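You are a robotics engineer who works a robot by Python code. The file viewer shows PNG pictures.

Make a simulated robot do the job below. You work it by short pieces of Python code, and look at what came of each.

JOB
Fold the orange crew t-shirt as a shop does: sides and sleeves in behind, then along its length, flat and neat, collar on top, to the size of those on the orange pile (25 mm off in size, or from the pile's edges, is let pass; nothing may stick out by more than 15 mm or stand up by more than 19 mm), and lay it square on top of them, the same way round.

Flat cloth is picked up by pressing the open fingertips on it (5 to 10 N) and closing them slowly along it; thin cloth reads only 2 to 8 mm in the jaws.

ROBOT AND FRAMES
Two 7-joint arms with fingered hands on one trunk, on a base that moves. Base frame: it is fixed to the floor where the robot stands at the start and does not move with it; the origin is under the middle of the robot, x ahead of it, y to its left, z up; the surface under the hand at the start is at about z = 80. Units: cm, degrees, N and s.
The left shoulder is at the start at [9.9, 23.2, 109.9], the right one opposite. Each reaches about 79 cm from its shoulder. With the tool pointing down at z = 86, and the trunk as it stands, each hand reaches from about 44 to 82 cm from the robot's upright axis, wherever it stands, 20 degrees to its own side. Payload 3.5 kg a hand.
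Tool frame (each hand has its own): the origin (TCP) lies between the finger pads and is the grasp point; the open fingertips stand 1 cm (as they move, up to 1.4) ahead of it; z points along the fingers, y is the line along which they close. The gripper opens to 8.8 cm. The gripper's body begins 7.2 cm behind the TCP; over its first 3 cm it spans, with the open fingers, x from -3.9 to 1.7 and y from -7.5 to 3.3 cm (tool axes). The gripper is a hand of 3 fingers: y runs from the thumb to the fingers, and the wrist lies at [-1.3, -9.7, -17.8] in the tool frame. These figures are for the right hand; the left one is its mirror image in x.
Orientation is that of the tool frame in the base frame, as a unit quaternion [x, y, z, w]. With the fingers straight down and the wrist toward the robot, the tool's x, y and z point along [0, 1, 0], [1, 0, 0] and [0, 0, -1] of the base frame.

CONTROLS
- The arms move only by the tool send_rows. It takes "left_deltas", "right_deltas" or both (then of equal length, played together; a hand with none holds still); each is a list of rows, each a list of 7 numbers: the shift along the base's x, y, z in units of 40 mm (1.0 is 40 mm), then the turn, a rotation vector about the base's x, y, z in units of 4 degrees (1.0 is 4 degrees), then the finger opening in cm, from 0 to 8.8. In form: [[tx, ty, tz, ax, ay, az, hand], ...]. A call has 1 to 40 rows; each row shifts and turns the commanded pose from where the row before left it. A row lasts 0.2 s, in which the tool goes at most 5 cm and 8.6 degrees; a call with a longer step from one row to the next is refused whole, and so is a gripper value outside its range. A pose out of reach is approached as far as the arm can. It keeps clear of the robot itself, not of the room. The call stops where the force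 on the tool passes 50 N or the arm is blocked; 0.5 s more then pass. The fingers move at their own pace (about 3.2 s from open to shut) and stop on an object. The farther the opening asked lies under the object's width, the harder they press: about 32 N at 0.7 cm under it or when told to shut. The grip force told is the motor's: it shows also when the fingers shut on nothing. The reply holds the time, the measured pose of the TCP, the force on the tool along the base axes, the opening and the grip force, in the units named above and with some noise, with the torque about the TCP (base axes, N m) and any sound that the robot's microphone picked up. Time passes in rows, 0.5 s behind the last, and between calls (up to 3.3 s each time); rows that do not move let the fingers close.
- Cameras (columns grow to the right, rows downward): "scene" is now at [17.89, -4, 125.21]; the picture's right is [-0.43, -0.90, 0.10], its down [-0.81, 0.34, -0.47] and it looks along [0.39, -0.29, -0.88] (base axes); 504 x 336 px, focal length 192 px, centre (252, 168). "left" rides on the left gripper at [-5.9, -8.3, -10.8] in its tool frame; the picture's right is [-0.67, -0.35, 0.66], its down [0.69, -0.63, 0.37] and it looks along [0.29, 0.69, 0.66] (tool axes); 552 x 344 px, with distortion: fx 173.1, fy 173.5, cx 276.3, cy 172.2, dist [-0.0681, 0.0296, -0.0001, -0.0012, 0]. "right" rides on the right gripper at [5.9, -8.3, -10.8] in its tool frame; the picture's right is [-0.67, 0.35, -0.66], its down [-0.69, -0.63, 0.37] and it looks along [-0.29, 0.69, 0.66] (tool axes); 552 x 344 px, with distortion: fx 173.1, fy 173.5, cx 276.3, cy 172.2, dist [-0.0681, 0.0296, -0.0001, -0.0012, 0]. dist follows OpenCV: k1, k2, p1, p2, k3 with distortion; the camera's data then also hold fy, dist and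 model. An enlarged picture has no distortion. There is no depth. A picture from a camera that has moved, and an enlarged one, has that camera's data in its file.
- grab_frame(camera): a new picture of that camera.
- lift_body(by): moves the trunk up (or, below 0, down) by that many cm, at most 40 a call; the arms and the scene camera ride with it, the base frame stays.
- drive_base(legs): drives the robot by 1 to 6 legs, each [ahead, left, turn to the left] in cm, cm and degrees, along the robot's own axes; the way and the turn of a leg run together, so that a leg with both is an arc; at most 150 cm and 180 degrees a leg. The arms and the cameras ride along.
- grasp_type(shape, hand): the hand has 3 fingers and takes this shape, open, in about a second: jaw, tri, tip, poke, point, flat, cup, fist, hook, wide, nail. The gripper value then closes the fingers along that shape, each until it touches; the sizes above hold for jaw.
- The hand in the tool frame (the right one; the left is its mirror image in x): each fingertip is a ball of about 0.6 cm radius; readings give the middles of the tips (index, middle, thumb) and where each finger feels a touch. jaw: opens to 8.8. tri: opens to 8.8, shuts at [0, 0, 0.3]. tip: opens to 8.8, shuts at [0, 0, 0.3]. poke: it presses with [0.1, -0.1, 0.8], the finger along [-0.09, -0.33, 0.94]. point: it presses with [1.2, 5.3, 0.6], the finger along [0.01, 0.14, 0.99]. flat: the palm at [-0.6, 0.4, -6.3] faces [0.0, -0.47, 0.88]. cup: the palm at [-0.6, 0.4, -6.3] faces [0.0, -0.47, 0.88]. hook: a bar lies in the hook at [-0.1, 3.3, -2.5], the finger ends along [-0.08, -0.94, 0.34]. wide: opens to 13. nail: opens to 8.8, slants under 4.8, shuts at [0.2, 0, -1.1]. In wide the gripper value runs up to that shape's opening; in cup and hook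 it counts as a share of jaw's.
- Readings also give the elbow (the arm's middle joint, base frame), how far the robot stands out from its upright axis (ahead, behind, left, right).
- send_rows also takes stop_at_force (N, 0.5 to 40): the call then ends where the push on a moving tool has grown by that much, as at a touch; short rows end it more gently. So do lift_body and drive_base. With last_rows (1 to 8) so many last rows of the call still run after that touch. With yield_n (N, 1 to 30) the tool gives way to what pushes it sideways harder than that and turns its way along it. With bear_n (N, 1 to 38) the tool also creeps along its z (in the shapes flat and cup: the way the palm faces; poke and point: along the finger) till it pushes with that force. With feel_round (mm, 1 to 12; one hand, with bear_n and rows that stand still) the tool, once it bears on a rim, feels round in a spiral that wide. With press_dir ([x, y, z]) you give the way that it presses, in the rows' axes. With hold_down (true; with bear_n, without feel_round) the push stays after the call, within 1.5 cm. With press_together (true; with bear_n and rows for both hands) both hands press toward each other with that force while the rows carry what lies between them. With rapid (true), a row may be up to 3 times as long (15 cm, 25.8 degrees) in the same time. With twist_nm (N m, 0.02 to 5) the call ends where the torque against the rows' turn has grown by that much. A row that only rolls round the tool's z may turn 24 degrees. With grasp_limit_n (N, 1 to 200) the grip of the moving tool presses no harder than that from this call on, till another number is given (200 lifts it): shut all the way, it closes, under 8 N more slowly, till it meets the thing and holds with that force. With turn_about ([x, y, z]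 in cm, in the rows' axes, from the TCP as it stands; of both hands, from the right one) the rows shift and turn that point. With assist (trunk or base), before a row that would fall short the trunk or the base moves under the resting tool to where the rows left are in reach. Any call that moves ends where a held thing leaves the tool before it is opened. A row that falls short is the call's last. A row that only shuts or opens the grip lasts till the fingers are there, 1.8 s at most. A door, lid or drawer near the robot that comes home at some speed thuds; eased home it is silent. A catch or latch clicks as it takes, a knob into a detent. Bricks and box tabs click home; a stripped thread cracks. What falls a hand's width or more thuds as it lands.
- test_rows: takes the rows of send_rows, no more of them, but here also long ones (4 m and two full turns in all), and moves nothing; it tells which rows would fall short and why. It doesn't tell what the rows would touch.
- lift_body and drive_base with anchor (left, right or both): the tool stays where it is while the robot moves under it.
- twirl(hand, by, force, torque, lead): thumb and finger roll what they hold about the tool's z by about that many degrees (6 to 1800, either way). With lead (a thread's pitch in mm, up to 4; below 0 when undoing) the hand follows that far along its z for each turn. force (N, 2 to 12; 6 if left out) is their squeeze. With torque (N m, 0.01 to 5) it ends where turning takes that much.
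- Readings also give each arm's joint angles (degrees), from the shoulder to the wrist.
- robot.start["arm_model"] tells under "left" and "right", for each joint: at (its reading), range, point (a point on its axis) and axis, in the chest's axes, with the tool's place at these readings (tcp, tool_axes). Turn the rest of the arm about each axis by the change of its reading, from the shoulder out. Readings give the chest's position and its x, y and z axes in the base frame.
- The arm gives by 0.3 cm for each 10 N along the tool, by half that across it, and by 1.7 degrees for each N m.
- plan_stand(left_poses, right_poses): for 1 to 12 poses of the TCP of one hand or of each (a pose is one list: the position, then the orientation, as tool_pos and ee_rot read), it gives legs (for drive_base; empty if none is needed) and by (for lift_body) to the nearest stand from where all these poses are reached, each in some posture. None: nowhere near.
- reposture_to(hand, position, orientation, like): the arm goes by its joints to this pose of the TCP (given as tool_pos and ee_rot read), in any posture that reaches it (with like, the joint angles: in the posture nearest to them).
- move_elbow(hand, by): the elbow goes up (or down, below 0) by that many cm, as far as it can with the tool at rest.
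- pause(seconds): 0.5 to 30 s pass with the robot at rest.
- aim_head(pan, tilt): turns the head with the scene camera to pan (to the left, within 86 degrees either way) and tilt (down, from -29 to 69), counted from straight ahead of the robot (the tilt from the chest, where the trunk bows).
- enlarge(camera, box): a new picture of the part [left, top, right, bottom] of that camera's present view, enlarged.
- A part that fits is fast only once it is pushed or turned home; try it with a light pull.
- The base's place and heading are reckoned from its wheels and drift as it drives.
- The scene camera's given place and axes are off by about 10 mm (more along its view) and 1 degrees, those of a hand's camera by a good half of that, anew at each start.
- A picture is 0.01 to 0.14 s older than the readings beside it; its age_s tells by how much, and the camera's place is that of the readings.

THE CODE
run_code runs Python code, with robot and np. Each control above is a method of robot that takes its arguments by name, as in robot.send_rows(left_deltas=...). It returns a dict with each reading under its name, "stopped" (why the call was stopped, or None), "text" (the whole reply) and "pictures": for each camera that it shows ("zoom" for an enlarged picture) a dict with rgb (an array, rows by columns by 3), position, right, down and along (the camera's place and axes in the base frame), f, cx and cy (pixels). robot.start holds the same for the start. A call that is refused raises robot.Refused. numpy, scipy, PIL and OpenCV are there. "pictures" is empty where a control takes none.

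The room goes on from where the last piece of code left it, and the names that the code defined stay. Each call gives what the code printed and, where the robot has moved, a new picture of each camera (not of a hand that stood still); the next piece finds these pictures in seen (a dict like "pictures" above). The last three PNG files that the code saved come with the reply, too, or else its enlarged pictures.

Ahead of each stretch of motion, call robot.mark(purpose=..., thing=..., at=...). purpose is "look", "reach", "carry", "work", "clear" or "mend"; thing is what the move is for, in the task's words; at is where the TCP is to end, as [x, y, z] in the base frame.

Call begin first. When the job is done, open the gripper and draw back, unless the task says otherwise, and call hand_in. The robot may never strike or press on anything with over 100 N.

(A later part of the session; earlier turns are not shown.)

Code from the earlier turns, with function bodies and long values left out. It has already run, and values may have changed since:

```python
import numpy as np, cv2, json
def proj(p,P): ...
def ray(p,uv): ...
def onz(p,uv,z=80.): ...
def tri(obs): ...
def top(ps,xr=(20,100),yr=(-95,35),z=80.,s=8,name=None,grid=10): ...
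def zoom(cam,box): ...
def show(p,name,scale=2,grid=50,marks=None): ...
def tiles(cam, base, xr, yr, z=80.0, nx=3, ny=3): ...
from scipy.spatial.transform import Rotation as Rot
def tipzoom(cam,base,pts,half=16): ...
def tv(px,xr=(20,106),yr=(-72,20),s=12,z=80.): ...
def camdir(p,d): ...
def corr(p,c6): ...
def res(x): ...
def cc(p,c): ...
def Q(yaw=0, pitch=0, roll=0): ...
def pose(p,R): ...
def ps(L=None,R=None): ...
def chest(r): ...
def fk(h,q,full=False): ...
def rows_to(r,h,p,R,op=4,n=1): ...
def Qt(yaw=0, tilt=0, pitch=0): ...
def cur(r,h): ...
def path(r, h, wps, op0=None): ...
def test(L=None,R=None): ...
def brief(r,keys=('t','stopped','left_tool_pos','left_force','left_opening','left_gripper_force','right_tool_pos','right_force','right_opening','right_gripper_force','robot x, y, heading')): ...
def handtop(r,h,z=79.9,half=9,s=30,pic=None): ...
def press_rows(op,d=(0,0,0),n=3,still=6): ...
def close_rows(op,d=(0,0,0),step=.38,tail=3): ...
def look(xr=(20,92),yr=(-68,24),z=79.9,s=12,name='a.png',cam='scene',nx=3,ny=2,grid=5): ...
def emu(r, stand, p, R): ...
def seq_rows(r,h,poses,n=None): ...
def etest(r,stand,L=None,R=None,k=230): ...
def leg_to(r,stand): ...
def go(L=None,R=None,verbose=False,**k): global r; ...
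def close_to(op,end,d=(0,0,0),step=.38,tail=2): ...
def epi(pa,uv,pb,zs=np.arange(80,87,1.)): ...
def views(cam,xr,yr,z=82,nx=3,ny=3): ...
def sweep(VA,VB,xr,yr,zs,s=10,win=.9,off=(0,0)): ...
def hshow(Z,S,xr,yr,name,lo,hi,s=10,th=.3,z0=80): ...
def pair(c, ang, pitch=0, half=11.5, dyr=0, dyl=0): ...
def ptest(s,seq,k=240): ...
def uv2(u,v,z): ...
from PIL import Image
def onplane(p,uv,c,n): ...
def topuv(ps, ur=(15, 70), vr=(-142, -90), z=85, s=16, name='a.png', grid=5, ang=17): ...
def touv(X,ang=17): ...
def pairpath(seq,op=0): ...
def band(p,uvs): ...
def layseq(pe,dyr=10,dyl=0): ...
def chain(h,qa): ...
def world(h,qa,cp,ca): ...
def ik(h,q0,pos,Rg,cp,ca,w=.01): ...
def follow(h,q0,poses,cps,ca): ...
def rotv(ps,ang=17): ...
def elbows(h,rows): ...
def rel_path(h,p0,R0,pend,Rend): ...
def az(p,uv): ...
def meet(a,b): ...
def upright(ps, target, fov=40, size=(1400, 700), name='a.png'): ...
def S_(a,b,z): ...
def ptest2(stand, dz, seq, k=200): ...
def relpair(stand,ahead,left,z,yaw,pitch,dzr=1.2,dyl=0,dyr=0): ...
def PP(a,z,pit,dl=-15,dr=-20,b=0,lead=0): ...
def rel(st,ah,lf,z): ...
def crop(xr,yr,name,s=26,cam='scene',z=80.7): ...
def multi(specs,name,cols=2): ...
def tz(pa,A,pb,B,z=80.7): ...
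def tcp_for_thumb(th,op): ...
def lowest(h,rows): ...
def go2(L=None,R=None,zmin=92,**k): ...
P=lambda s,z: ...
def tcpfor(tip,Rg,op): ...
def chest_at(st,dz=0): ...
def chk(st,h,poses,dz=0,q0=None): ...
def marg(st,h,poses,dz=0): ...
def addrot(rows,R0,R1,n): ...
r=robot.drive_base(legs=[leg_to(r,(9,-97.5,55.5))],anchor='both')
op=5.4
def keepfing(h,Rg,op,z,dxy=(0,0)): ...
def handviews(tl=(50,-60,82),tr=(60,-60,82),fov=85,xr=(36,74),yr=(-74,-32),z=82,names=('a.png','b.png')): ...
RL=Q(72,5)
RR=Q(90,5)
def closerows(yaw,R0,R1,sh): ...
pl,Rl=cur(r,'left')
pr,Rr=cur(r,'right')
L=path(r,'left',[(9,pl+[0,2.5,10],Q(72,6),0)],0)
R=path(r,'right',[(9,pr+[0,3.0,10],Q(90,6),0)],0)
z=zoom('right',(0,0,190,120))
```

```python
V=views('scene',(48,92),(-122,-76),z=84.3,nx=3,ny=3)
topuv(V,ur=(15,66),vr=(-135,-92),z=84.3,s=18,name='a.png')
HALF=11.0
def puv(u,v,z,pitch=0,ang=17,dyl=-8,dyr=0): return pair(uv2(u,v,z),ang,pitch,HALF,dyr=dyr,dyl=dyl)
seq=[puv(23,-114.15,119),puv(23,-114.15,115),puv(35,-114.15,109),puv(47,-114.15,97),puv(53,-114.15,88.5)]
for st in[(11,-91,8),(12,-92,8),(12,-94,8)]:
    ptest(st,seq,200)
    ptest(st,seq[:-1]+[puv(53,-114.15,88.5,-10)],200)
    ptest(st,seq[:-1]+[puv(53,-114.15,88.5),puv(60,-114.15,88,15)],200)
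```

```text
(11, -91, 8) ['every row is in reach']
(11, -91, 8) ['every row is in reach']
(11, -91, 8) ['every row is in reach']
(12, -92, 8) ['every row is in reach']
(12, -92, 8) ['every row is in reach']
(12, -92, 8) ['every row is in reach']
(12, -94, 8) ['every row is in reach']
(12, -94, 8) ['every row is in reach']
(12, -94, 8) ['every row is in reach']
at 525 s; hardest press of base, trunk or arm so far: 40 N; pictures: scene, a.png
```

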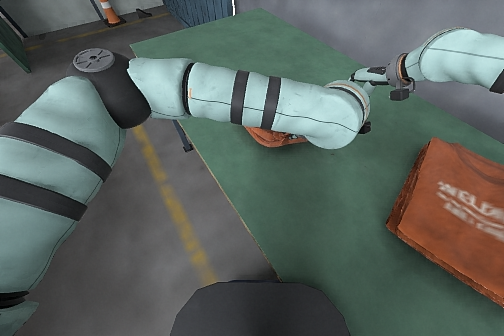

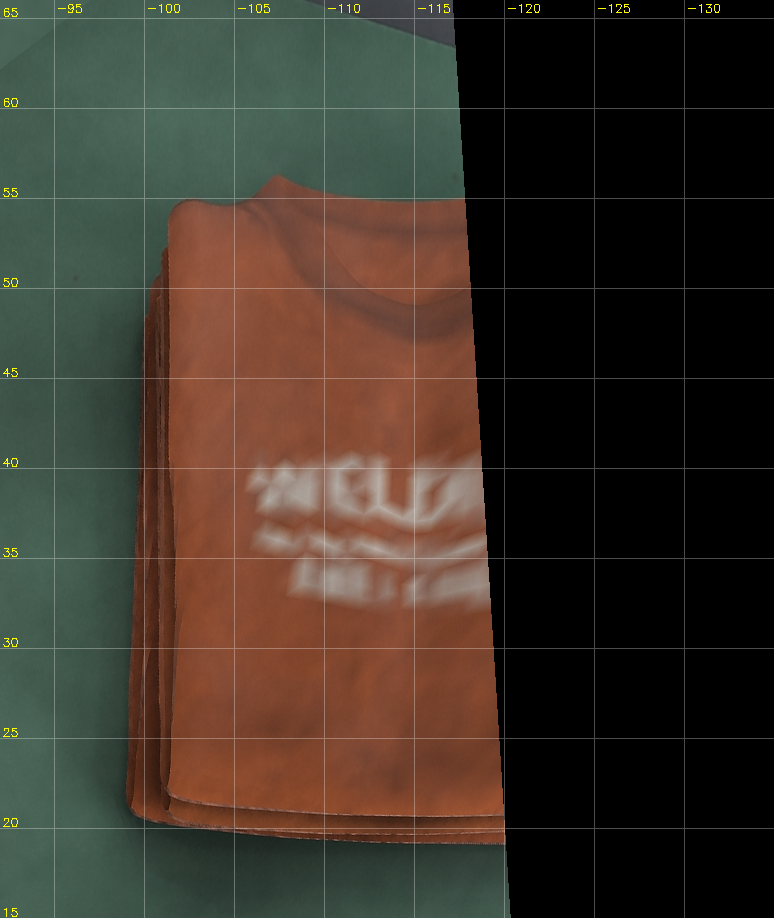

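```python
p=cc(robot.grab_frame(camera='scene')['pictures']['scene'],'scene');print('table edge',onz(p,(252,237),79.8),onz(p,(190,150),79.8))
st=r['robot x, y, heading']
seq=[(9,pair([54.2,-58.5,106],88,2,10.9,dyl=-16)),(16,pair([51,-62.5,116.5],78,0,11,dyl=-12)),(23,relpair(st,45,-14,119.5,10,0,dzr=0,dyl=-9))]
print(seq[-1][1][0][0],seq[-1][1][1][0])
L,R=pairpath(seq,0);test(L,R);elbows('left',L);elbows('right',R)
```

```text
table edge [ 24.50447682 -73.39557804  79.8       ] [ 23.5777605 -41.6273158  79.8      ]
[ 36.00638523 -64.42495979 119.5       ] [ 55.91258038 -73.79210421 119.5       ]
sep 21.3 22.0
every row is in reach
left fingertips at the last pose, as now bent (base frame): [[37.0, -64.0, 119.2], [35.7, -63.2, 119.3], [35.9, -64.9, 119.4]]
right fingertips at the last pose, as now bent (base frame): [[56.0, -72.7, 119.2], [57.2, -73.3, 119.3], [55.7, -74.2, 119.5]]
left lowest elbow [ 16.2 -54.5 110.9] lowest wrist [ 39.4 -71.3 108.1]
right lowest elbow [  63.3 -100.5  113.6] lowest wrist [ 66.6 -72.4 108.2]
at 525 s; hardest press of base, trunk or arm so far: 40 N; pictures: scene
```

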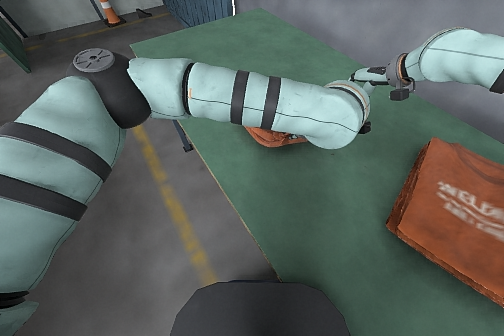

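```python
robot.mark(purpose='carry',thing='folded orange t-shirt',at=[56,-74,119.5])
go2(L,R)
p=robot.grab_frame(camera='scene')['pictures']['scene'];show(p,'a.png',2.5 if False else 2)
```

```text
t: 530.0 | stopped: None | left_tool_pos: [35.96, -64.43, 119.45] | left_force: [0.4, 0.8, -2.2] | left_opening: 0.72 | left_gripper_force: 17.4 | right_tool_pos: [56.0, -73.85, 119.47] | right_force: [1.2, 0.7, -2.8] | right_opening: 0.82 | right_gripper_force: 18.2 | robot x, y, heading: [8.58, -97.81, 54.8]
elbows [7.1, -55.8, 128.8] [58.5, -109.1, 125.6]
at 530 s; hardest press of base, trunk or arm so far: 40 N; pictures: scene, right, left, a.png
```

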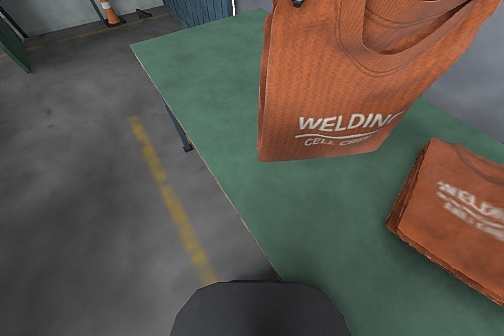

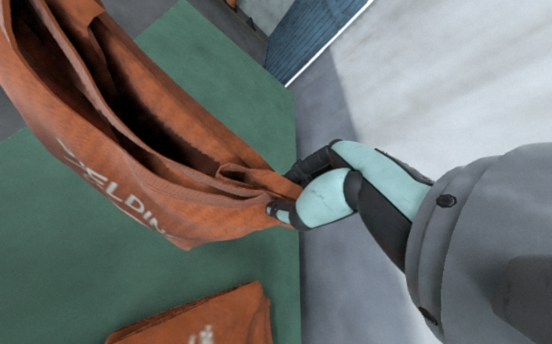

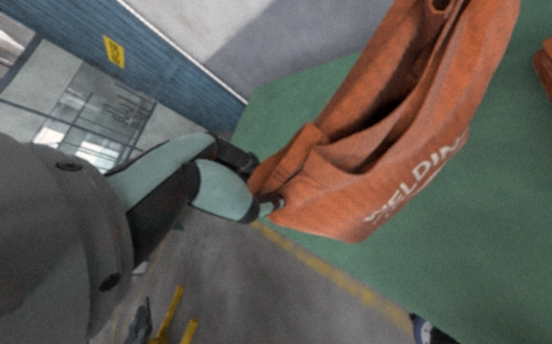

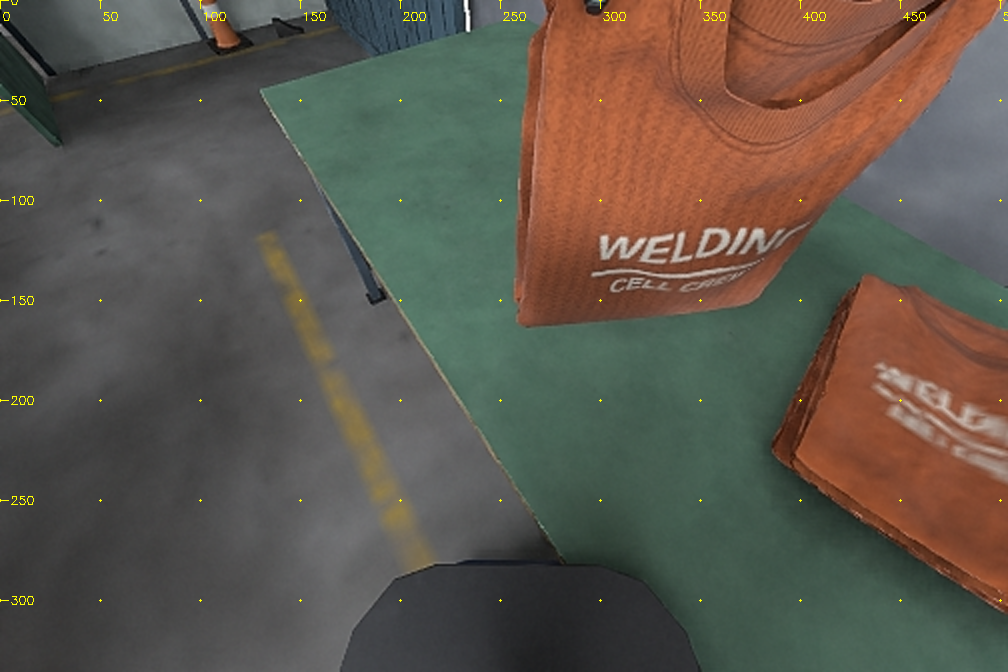

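```python
robot.mark(purpose='carry',thing='folded orange t-shirt',at=[59,-112,119.5])
r=robot.drive_base(legs=[leg_to(r,(9.5,-93.5,8))]);brief(r);print(r['chest position'])
p=robot.grab_frame(camera='scene')['pictures']['scene'];show(p,'a.png',2)
V=views('scene',(45,92),(-125,-76),z=84.3,nx=3,ny=3)
topuv(V,ur=(10,66),vr=(-137,-92),z=84.3,s=16,name='b.png')
```

```text
t: 532.6 | stopped: None | left_tool_pos: [52.76, -91.36, 119.51] | left_force: [-2.0, -1.2, -2.3] | left_opening: 0.66 | left_gripper_force: 18.5 | right_tool_pos: [59.24, -112.47, 119.43] | right_force: [-0.4, -0.5, -0.9] | right_opening: 0.77 | right_gripper_force: 18.1 | robot x, y, heading: [9.24, -93.56, 7.4]
[13.49, -93.29, 108.41]
at 534 s; hardest press of base, trunk or arm so far: 40 N; pictures: scene, right, left, a.png, b.png
```

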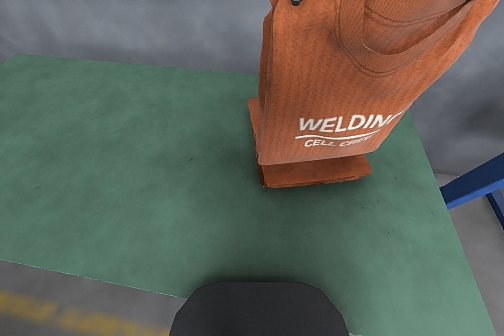

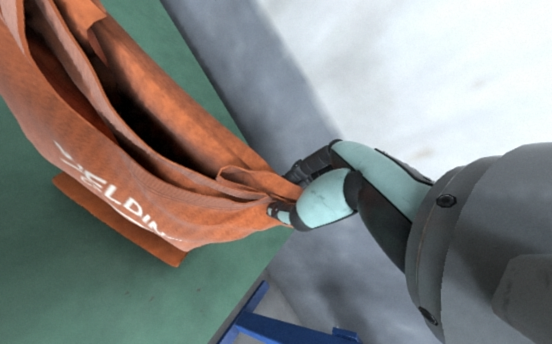

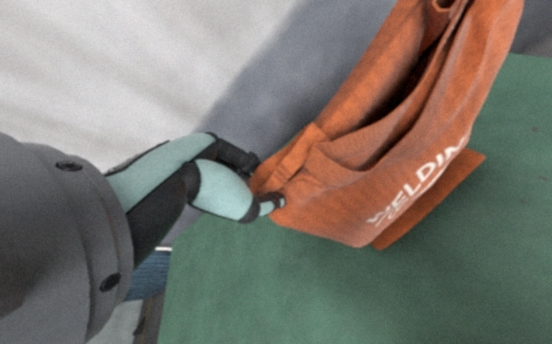

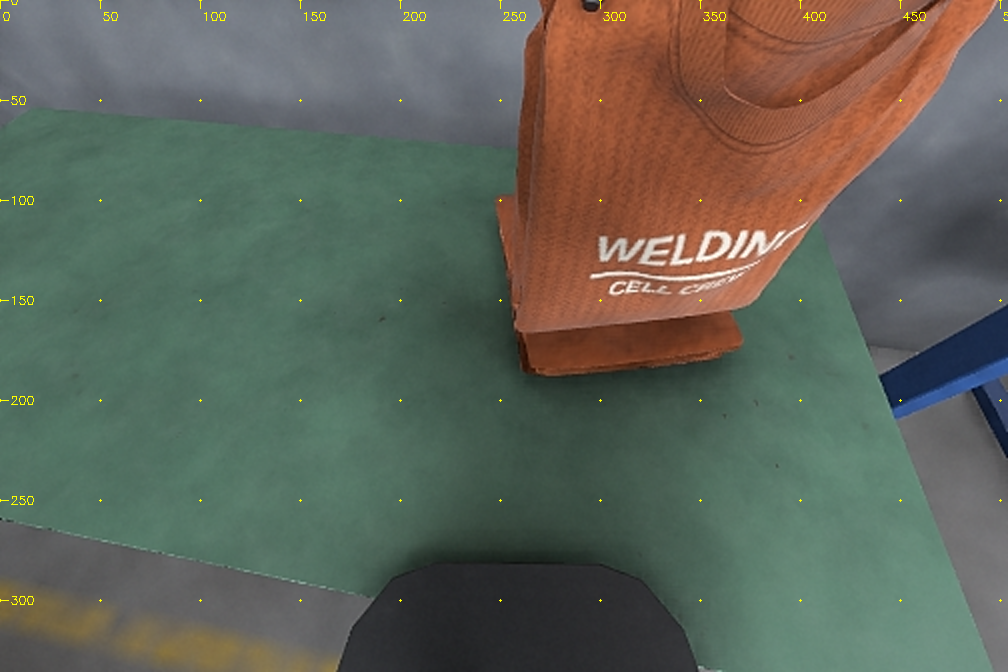

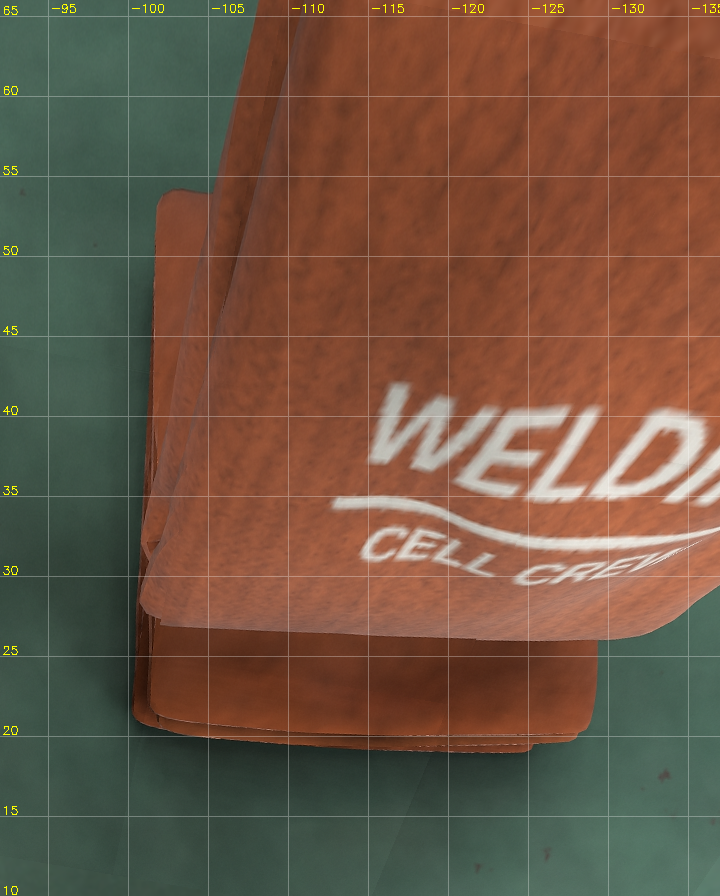

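```python
VC=-115.3;ANG=16.6
def puv(u,z,pitch=0,v=None,dyl=-8,dyr=0,half=11.0): return pair(uv2(u,VC if v is None else v,z),ANG,pitch,half,dyr=dyr,dyl=dyl)
for pt in(-12,-18,-24,-30):
    seq=[(5,puv(20.5,118.5)),(8,puv(21.2,115.8)),(13,puv(29.5,110,pt*.3)),(18,puv(38,103,pt*.6)),(23,puv(45.5,94.8,pt*.9)),(28,puv(51,88,pt)),(34,puv(55,89,pt))]
    L,R=pairpath(seq,0);print(pt,[l[:260] for l in robot.test_rows(left_deltas=L,right_deltas=R)['text'].split('\n') if 'fingertips' not in l])
elbows('left',L);elbows('right',R)
```

```text
sep 22.0 22.1
-12 ['left hand would fall short: row 29, 30, 31, 32, 33 (row 29: the arm is stretched; short by 0.7 cm and 0.0 degrees; the last pose is in reach with the trunk moved by -10.0 cm; with assist the robot looks for a place from which the rows are in reach)', 'right hand would fall short: row 29, 30, 31, 32, 33 (row 29: the arm is stretched; short by 0.3 cm and 0.0 degrees; the last pose is in reach with the trunk moved by -10.0 cm; with assist the robot looks for a place from which the rows are in reach)']
sep 22.0 22.1
-18 ['left hand would fall short: row 27, 28, 29, 30, 31, 32, 33 (row 27: the arm is stretched; short by 1.2 cm and 0.0 degrees; no clear posture reaches the last pose from here; it does with the base 10.0 cm ahead and 0.0 to the left; with assist the robot looks fo', 'right hand would fall short: row 27, 28, 29, 30, 31, 32, 33 (row 27: the arm is stretched; short by 0.5 cm and 0.0 degrees; no clear posture reaches the last pose from here; it does with the base 10.0 cm ahead and 0.0 to the left; with assist the robot looks f']
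sep 22.0 22.1
-24 ['left hand would fall short: row 25, 26, 27, 28, 29, 30, 31, 32, 33 (row 25: the arm is stretched; short by 1.0 cm and 0.0 degrees; no clear posture reaches the last pose from here; it does with the base 10.0 cm ahead and 0.0 to the left and the trunk moved by ', 'right hand would fall short: row 26, 27, 28, 29, 30, 31, 32, 33 (row 26: the arm is stretched; short by 1.9 cm and 0.0 degrees; no clear posture reaches the last pose from here; it does with the base 10.0 cm ahead and 0.0 to the left and the trunk moved by -15']
sep 22.0 22.1
-30 ['left hand would fall short: row 24, 25, 26, 27, 28, 29, 30, 31, 32, 33 (row 24: the arm is stretched; short by 2.1 cm and 1.0 degrees; no clear posture reaches the last pose from here; it does with the base 10.0 cm ahead and 0.0 to the left and the trunk moved', 'right hand would fall short: row 24, 25, 26, 27, 28, 29, 30, 31, 32, 33 (row 24: the arm is stretched; short by 1.0 cm and 0.0 degrees; no clear posture reaches the last pose from here; it does with the base 10.0 cm ahead and 0.0 to the left and the trunk move']
left lowest elbow [ 45.9 -75.9 108.8] lowest wrist [ 74.  -82.2 108. ]
right lowest elbow [  52.3 -111.5  108.8] lowest wrist [  80.8 -107.7  108.1]
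at 534 s; hardest press of base, trunk or arm so far: 40 N; pictures: scene
```

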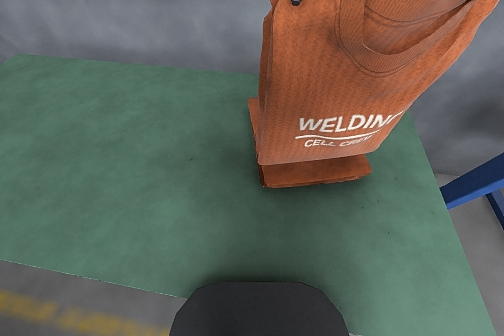

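```python
seq=[(6,puv(20.4,118.0)),(9,puv(21.3,115.6)),(14,puv(29.5,110,-2)),(19,puv(38,103,-5)),(24,puv(45.3,94.8,-7)),(29,puv(48.8,89.6,-8))]
L,R=pairpath(seq,0)
robot.mark(purpose='carry',thing='folded orange t-shirt',at=list(puv(51,88)[1][0]))
go2(L,R)
V=views('scene',(45,92),(-125,-76),z=86.5,nx=3,ny=3)
topuv(V,ur=(10,66),vr=(-137,-92),z=86.5,s=16,name='a.png')
z=zoom('scene',(225,70,405,190));Image.fromarray(z['rgb']).resize((1260,840)).save('b.png')
```

```text
sep 22.0 22.1
t: 540.2 | stopped: None | left_tool_pos: [77.19, -85.43, 89.57] | left_force: [-1.0, -0.7, -1.7] | left_opening: 0.64 | left_gripper_force: 17.5 | right_tool_pos: [83.54, -106.41, 89.59] | right_force: [-1.5, -0.8, 1.6] | right_opening: 0.75 | right_gripper_force: 17.7 | robot x, y, heading: [9.24, -93.57, 7.4]
elbows [46.4, -68.2, 105.9] [51.4, -123.1, 112.9]
at 542 s; hardest press of base, trunk or arm so far: 40 N; pictures: scene, right, left, a.png, b.png
```

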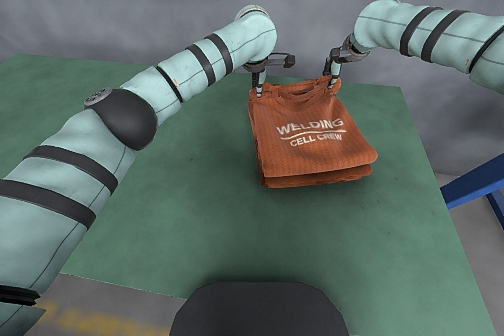

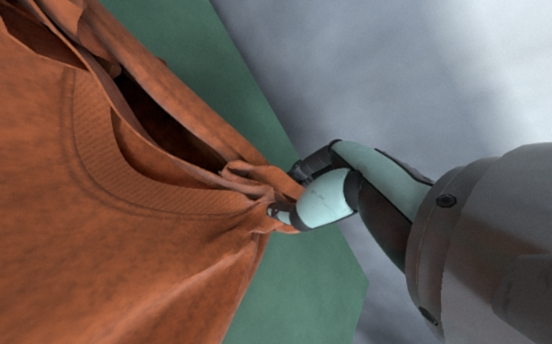

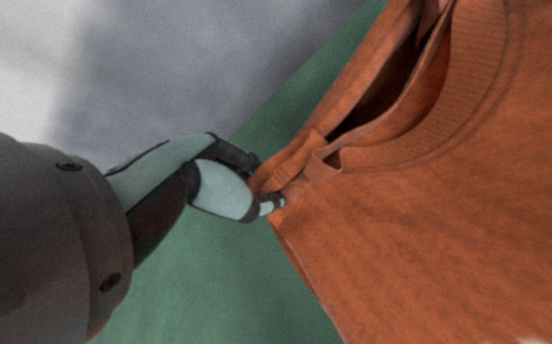

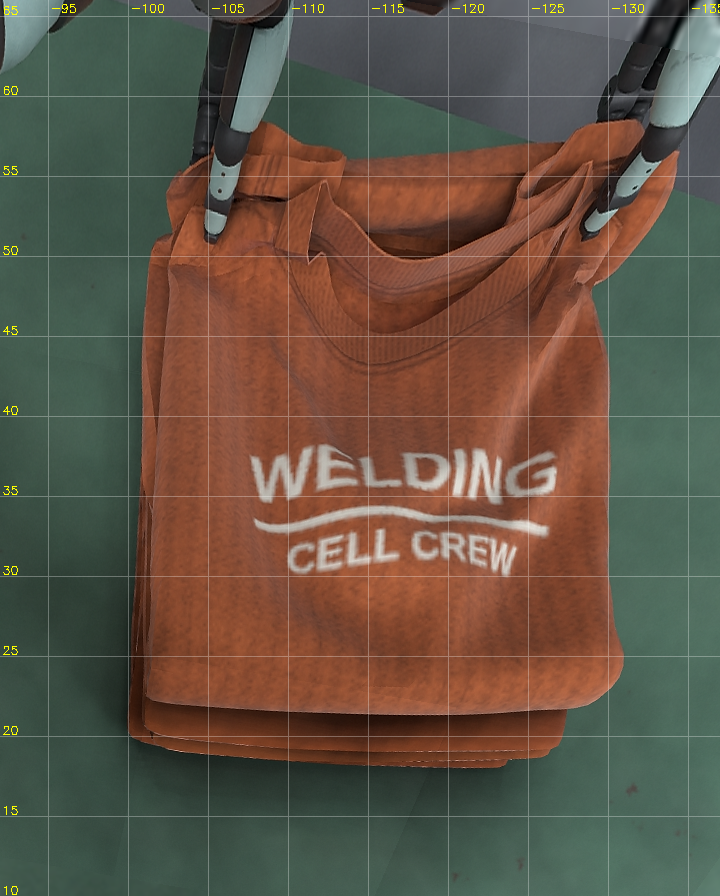

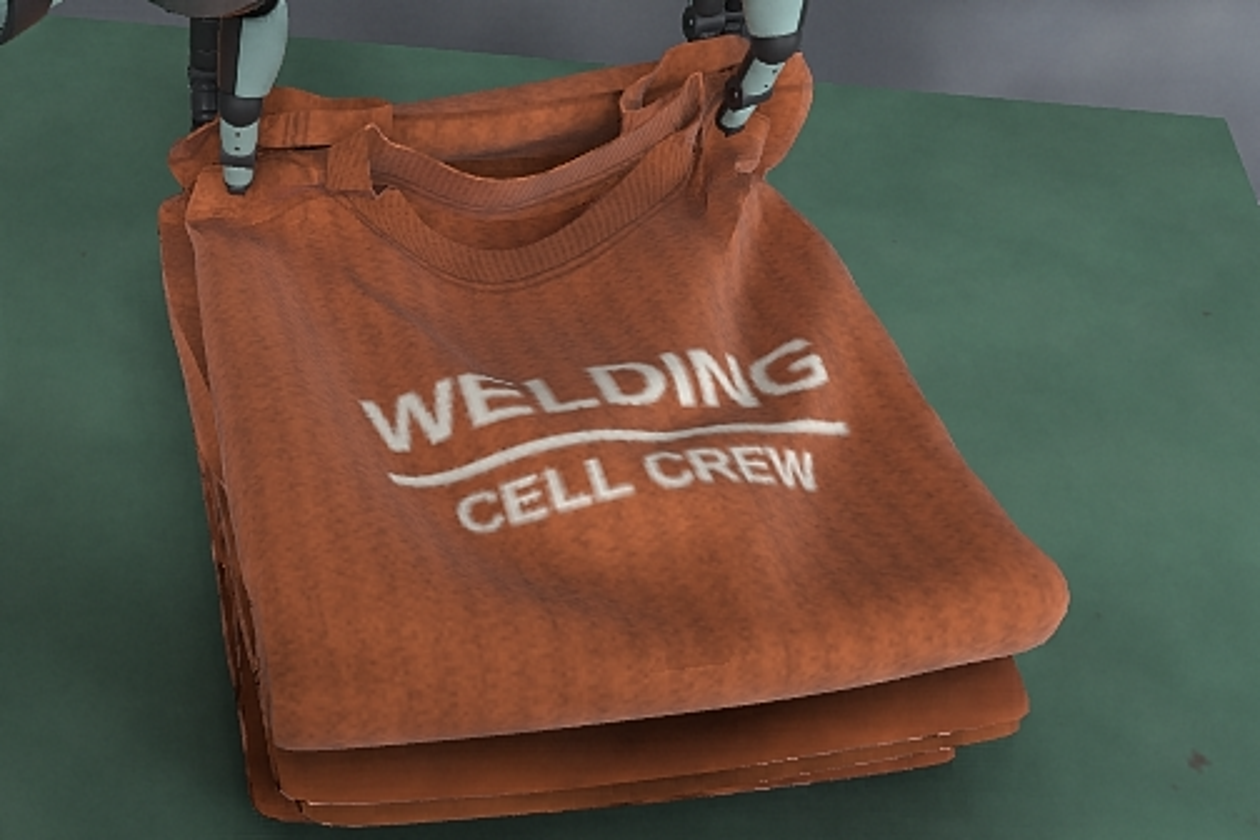

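```python
xr=(48,92);yr=(-122,-76)
VA=views('scene',xr,yr,z=87.5,nx=3,ny=3);VB=views('right',xr,yr,z=87.5,nx=4,ny=4);VL=views('left',xr,yr,z=87.5,nx=4,ny=4)
pR=cc(robot.grab_frame(camera='right')['pictures']['right'],'right');pL=cc(robot.grab_frame(camera='left')['pictures']['left'],'left')
print(touv(pR['position']),touv(pL['position']),touv(VA[0]['position']))
uR=upright([pR]+VB,uv2(49,-117,88),fov=110,name='a.png',size=(1400,900));uL=upright([pL]+VL,uv2(49,-112,88),fov=110,name='b.png',size=(1400,900))
z3=cc(zoom('scene',(240,62,354,138)),'scene');show(z3,'c.png',3,grid=50)
```

```text
[  41.50223723 -119.88706439  102.01978217] [  40.79105833 -109.03338918  101.39657992] [  0.68343167 -94.90807802 126.25533744]
at 552 s; hardest press of base, trunk or arm so far: 40 N; pictures: a.png, b.png, c.png
```

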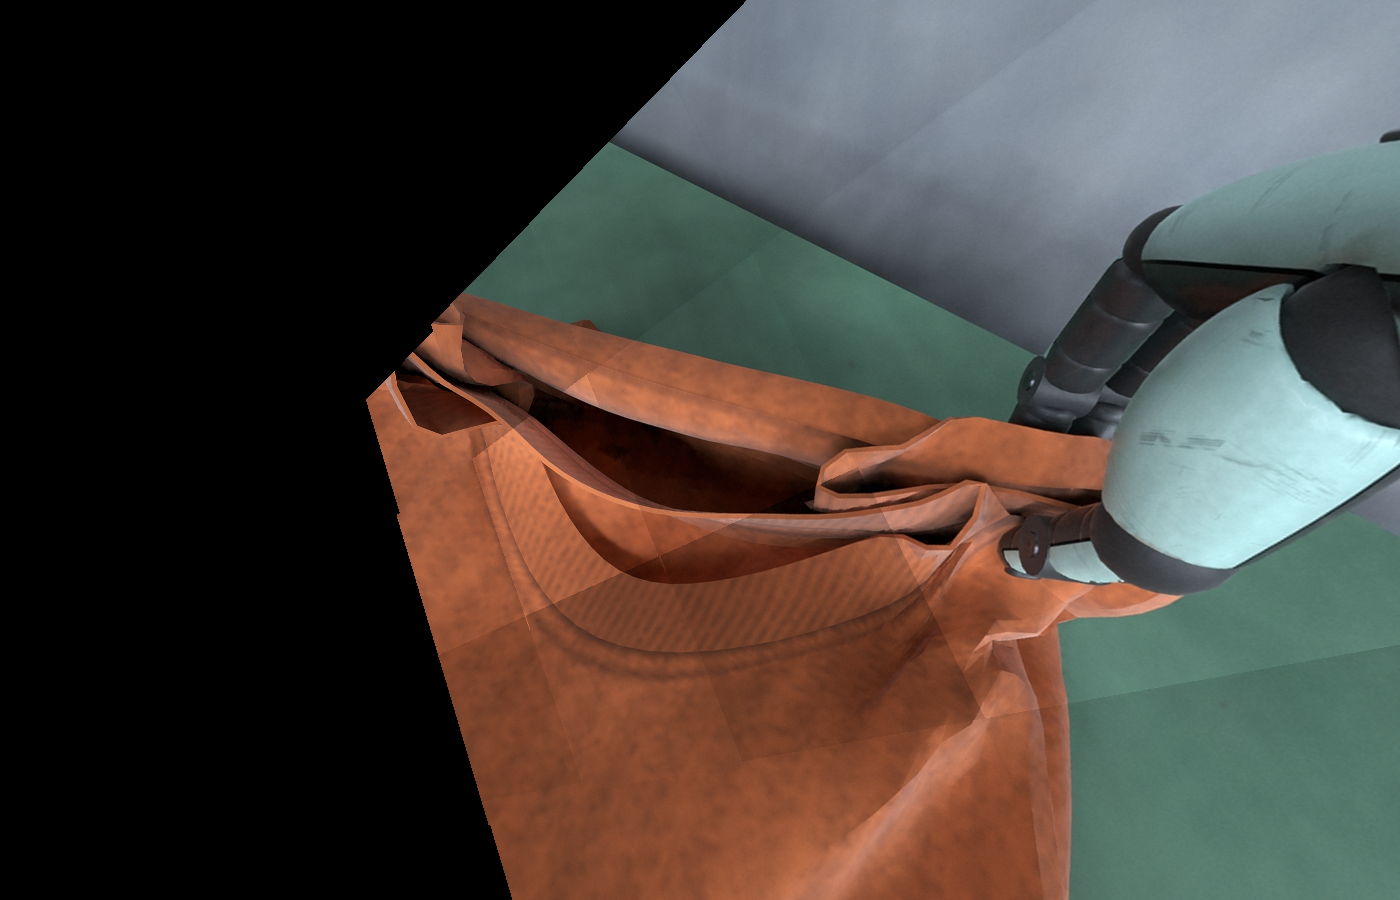

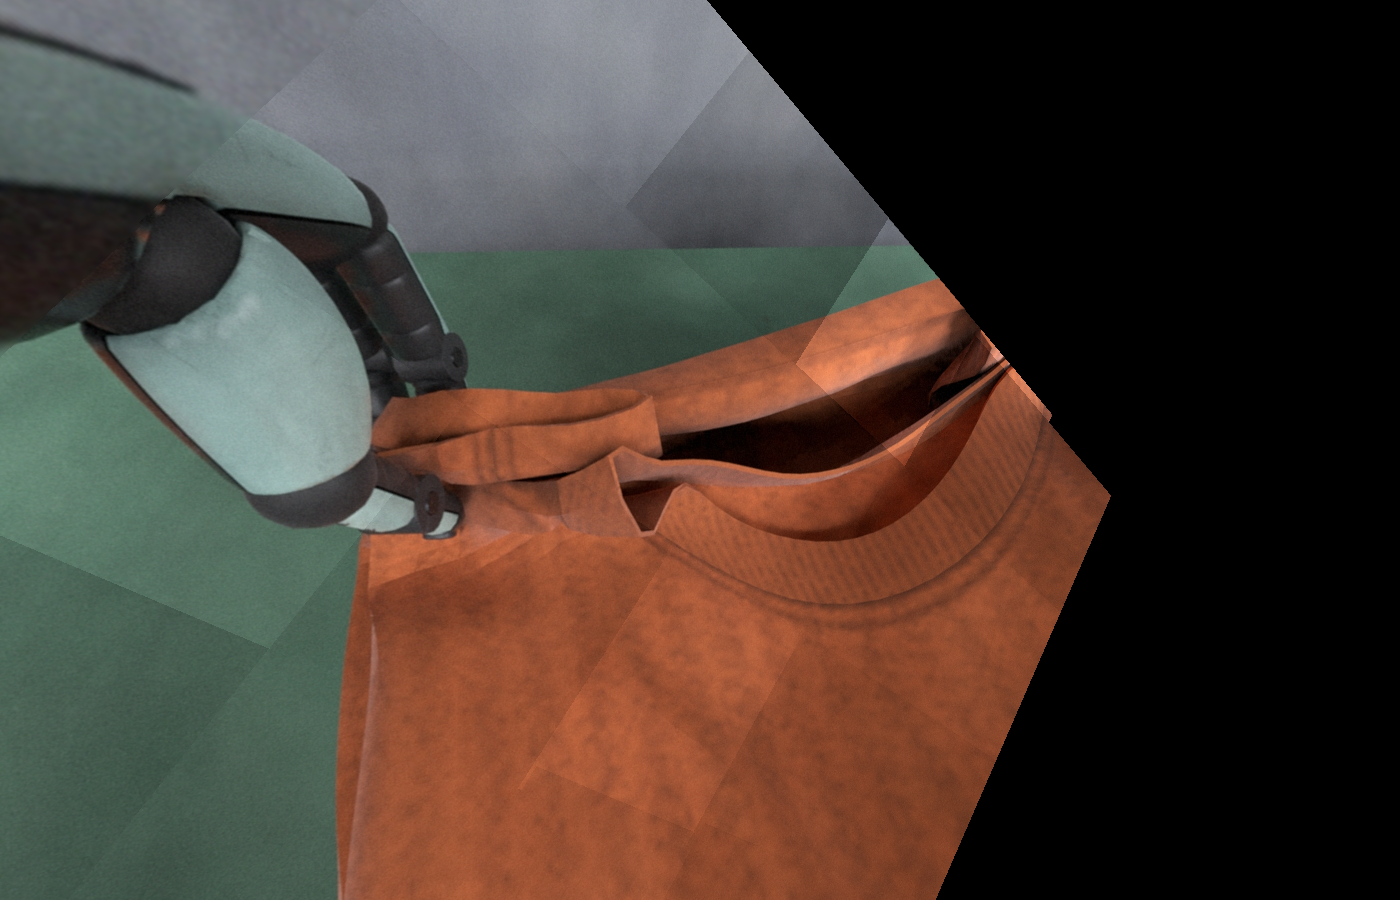

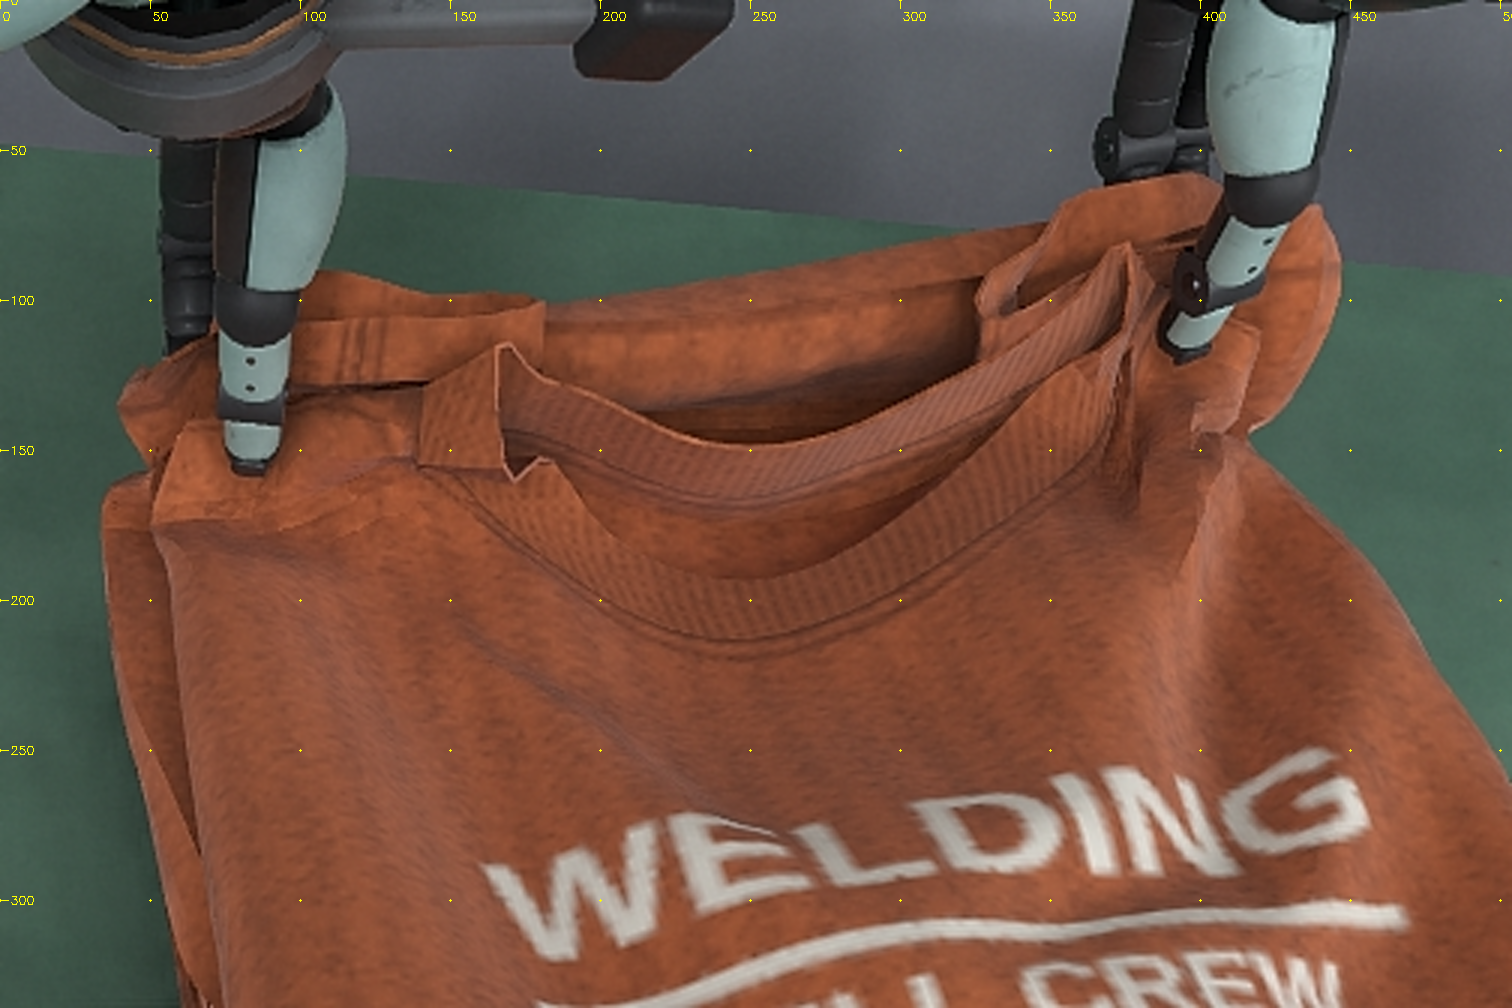

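```python
def T(nm,*o):
    X,e=tri(o);print(nm,touv(X).round(1),e)
s3=lambda a,b:(z3,(a/3,b/3))
T('L tip',s3(503,343),(uL,(620,450)))
T('L rib base',s3(418,465),(uL,(564,522)))
T('L rib seam top',s3(428,385),(uL,(560,478)))
T('R tip',s3(1128,243),(uR,(980,484)))
T('hem L flap',s3(545,302),(uL,(652,395)))
T('hem R flap',s3(1075,198),(uR,(948,418)))
T('neck low',s3(745,640),(uL,(850,604)),(uR,(665,652)))
def rotv(V):
    Rz=Rot.from_euler('z',-17,degrees=True);qs=[]
    for p in V:
        q=dict(p)
        for k in('position','right','down','along'): q[k]=Rz.apply(np.array(p[k],float))
        qs.append(q)
    return qs
ur=(18,56);vr=(-133,-98)
Z1,S1=sweep(rotv(VA),rotv([pL]+VL),ur,vr,np.arange(85,92,.2),s=10)
Z2,S2=sweep(rotv(VA),rotv([pR]+VB),ur,vr,np.arange(85,92,.2),s=10)
Z=np.where(S1>S2,Z1,Z2);S=np.maximum(S1,S2);hshow(Z,S,ur,vr,'a.png',85,92,z0=85.3)
```

```text
L tip [  46.7 -109.5   92.5] [0.17, 0.17]
L rib base [  46.8 -107.8   89.7] [0.32, 0.32]
L rib seam top [  47.1 -108.1   91.4] [0.21, 0.21]
R tip [  48.2 -124.1   92.1] [0.11, 0.11]
hem L flap [  47.9 -110.6   92.6] [0.23, 0.23]
hem R flap [  49.1 -123.    92.7] [0.15, 0.15]
neck low [  43.8 -116.4   84.6] [1.24, 0.98, 1.65]
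at 552 s; hardest press of base, trunk or arm so far: 40 N; pictures: a.png
```

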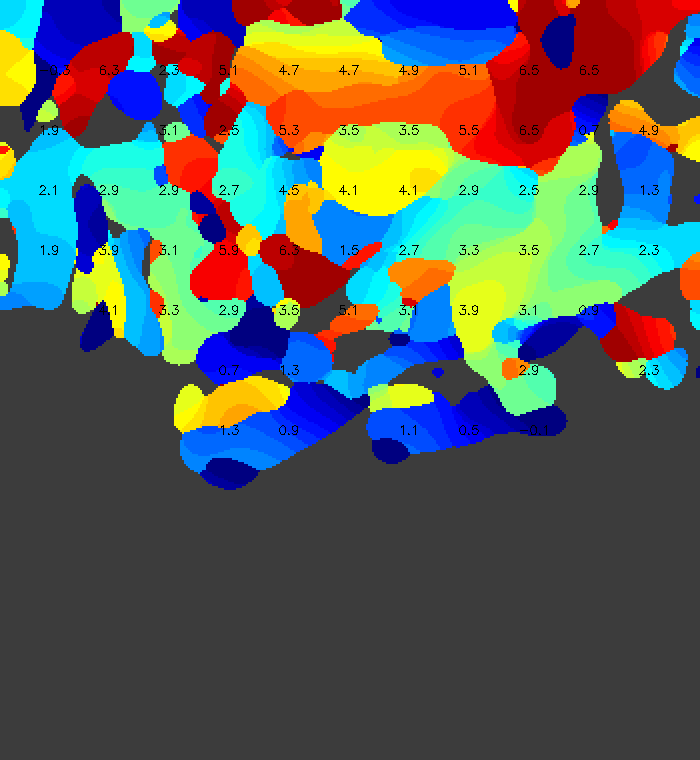

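```python
op=6.0
a=puv(49.2,88.6,-6);b=puv(51.7,88.6,-2)
L=path(r,'left',[(3,*a[0],0.7),(13,*b[0],op),(15,*b[0],op)],0.0);R=path(r,'right',[(3,*a[1],0.7),(13,*b[1],op),(15,*b[1],op)],0.0)
for rows in(L,R):
    for i in range(3): rows[i][6]=0.0
robot.mark(purpose='clear',thing='folded orange t-shirt',at=list(b[1][0]))
go2(L,R)
def endviews(u=50,z=87.5,fov=100,box=(240,62,354,138)):
    global uR,uL,z3,VB,VL,pR,pL
    xr=(62,92);yr=(-116,-76)
    VB=views('right',xr,yr,z=z,nx=3,ny=4);VL=views('left',xr,yr,z=z,nx=3,ny=4)
    pR=cc(robot.grab_frame(camera='right')['pictures']['right'],'right');pL=cc(robot.grab_frame(camera='left')['pictures']['left'],'left')
    uR=upright([pR]+VB,uv2(u,-122,z),fov=fov,name='a.png',size=(1400,900));uL=upright([pL]+VL,uv2(u,-108,z),fov=fov,name='b.png',size=(1400,900))
    z3=cc(zoom('scene',box),'scene');show(z3,'c.png',3,grid=50)
endviews()
```

```text
t: 555.5 | stopped: None | left_tool_pos: [80.01, -84.61, 88.56] | left_force: [-0.5, -0.5, -2.8] | left_opening: 5.81 | left_gripper_force: 0.1 | right_tool_pos: [86.28, -105.77, 88.65] | right_force: [-0.1, -1.1, -0.2] | right_opening: 5.95 | right_gripper_force: 0.0 | robot x, y, heading: [9.24, -93.57, 7.4]
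elbows [46.4, -69.0, 105.5] [51.8, -121.8, 111.3]
at 556 s; hardest press of base, trunk or arm so far: 40 N; pictures: scene, right, left, a.png, b.png, c.png
```

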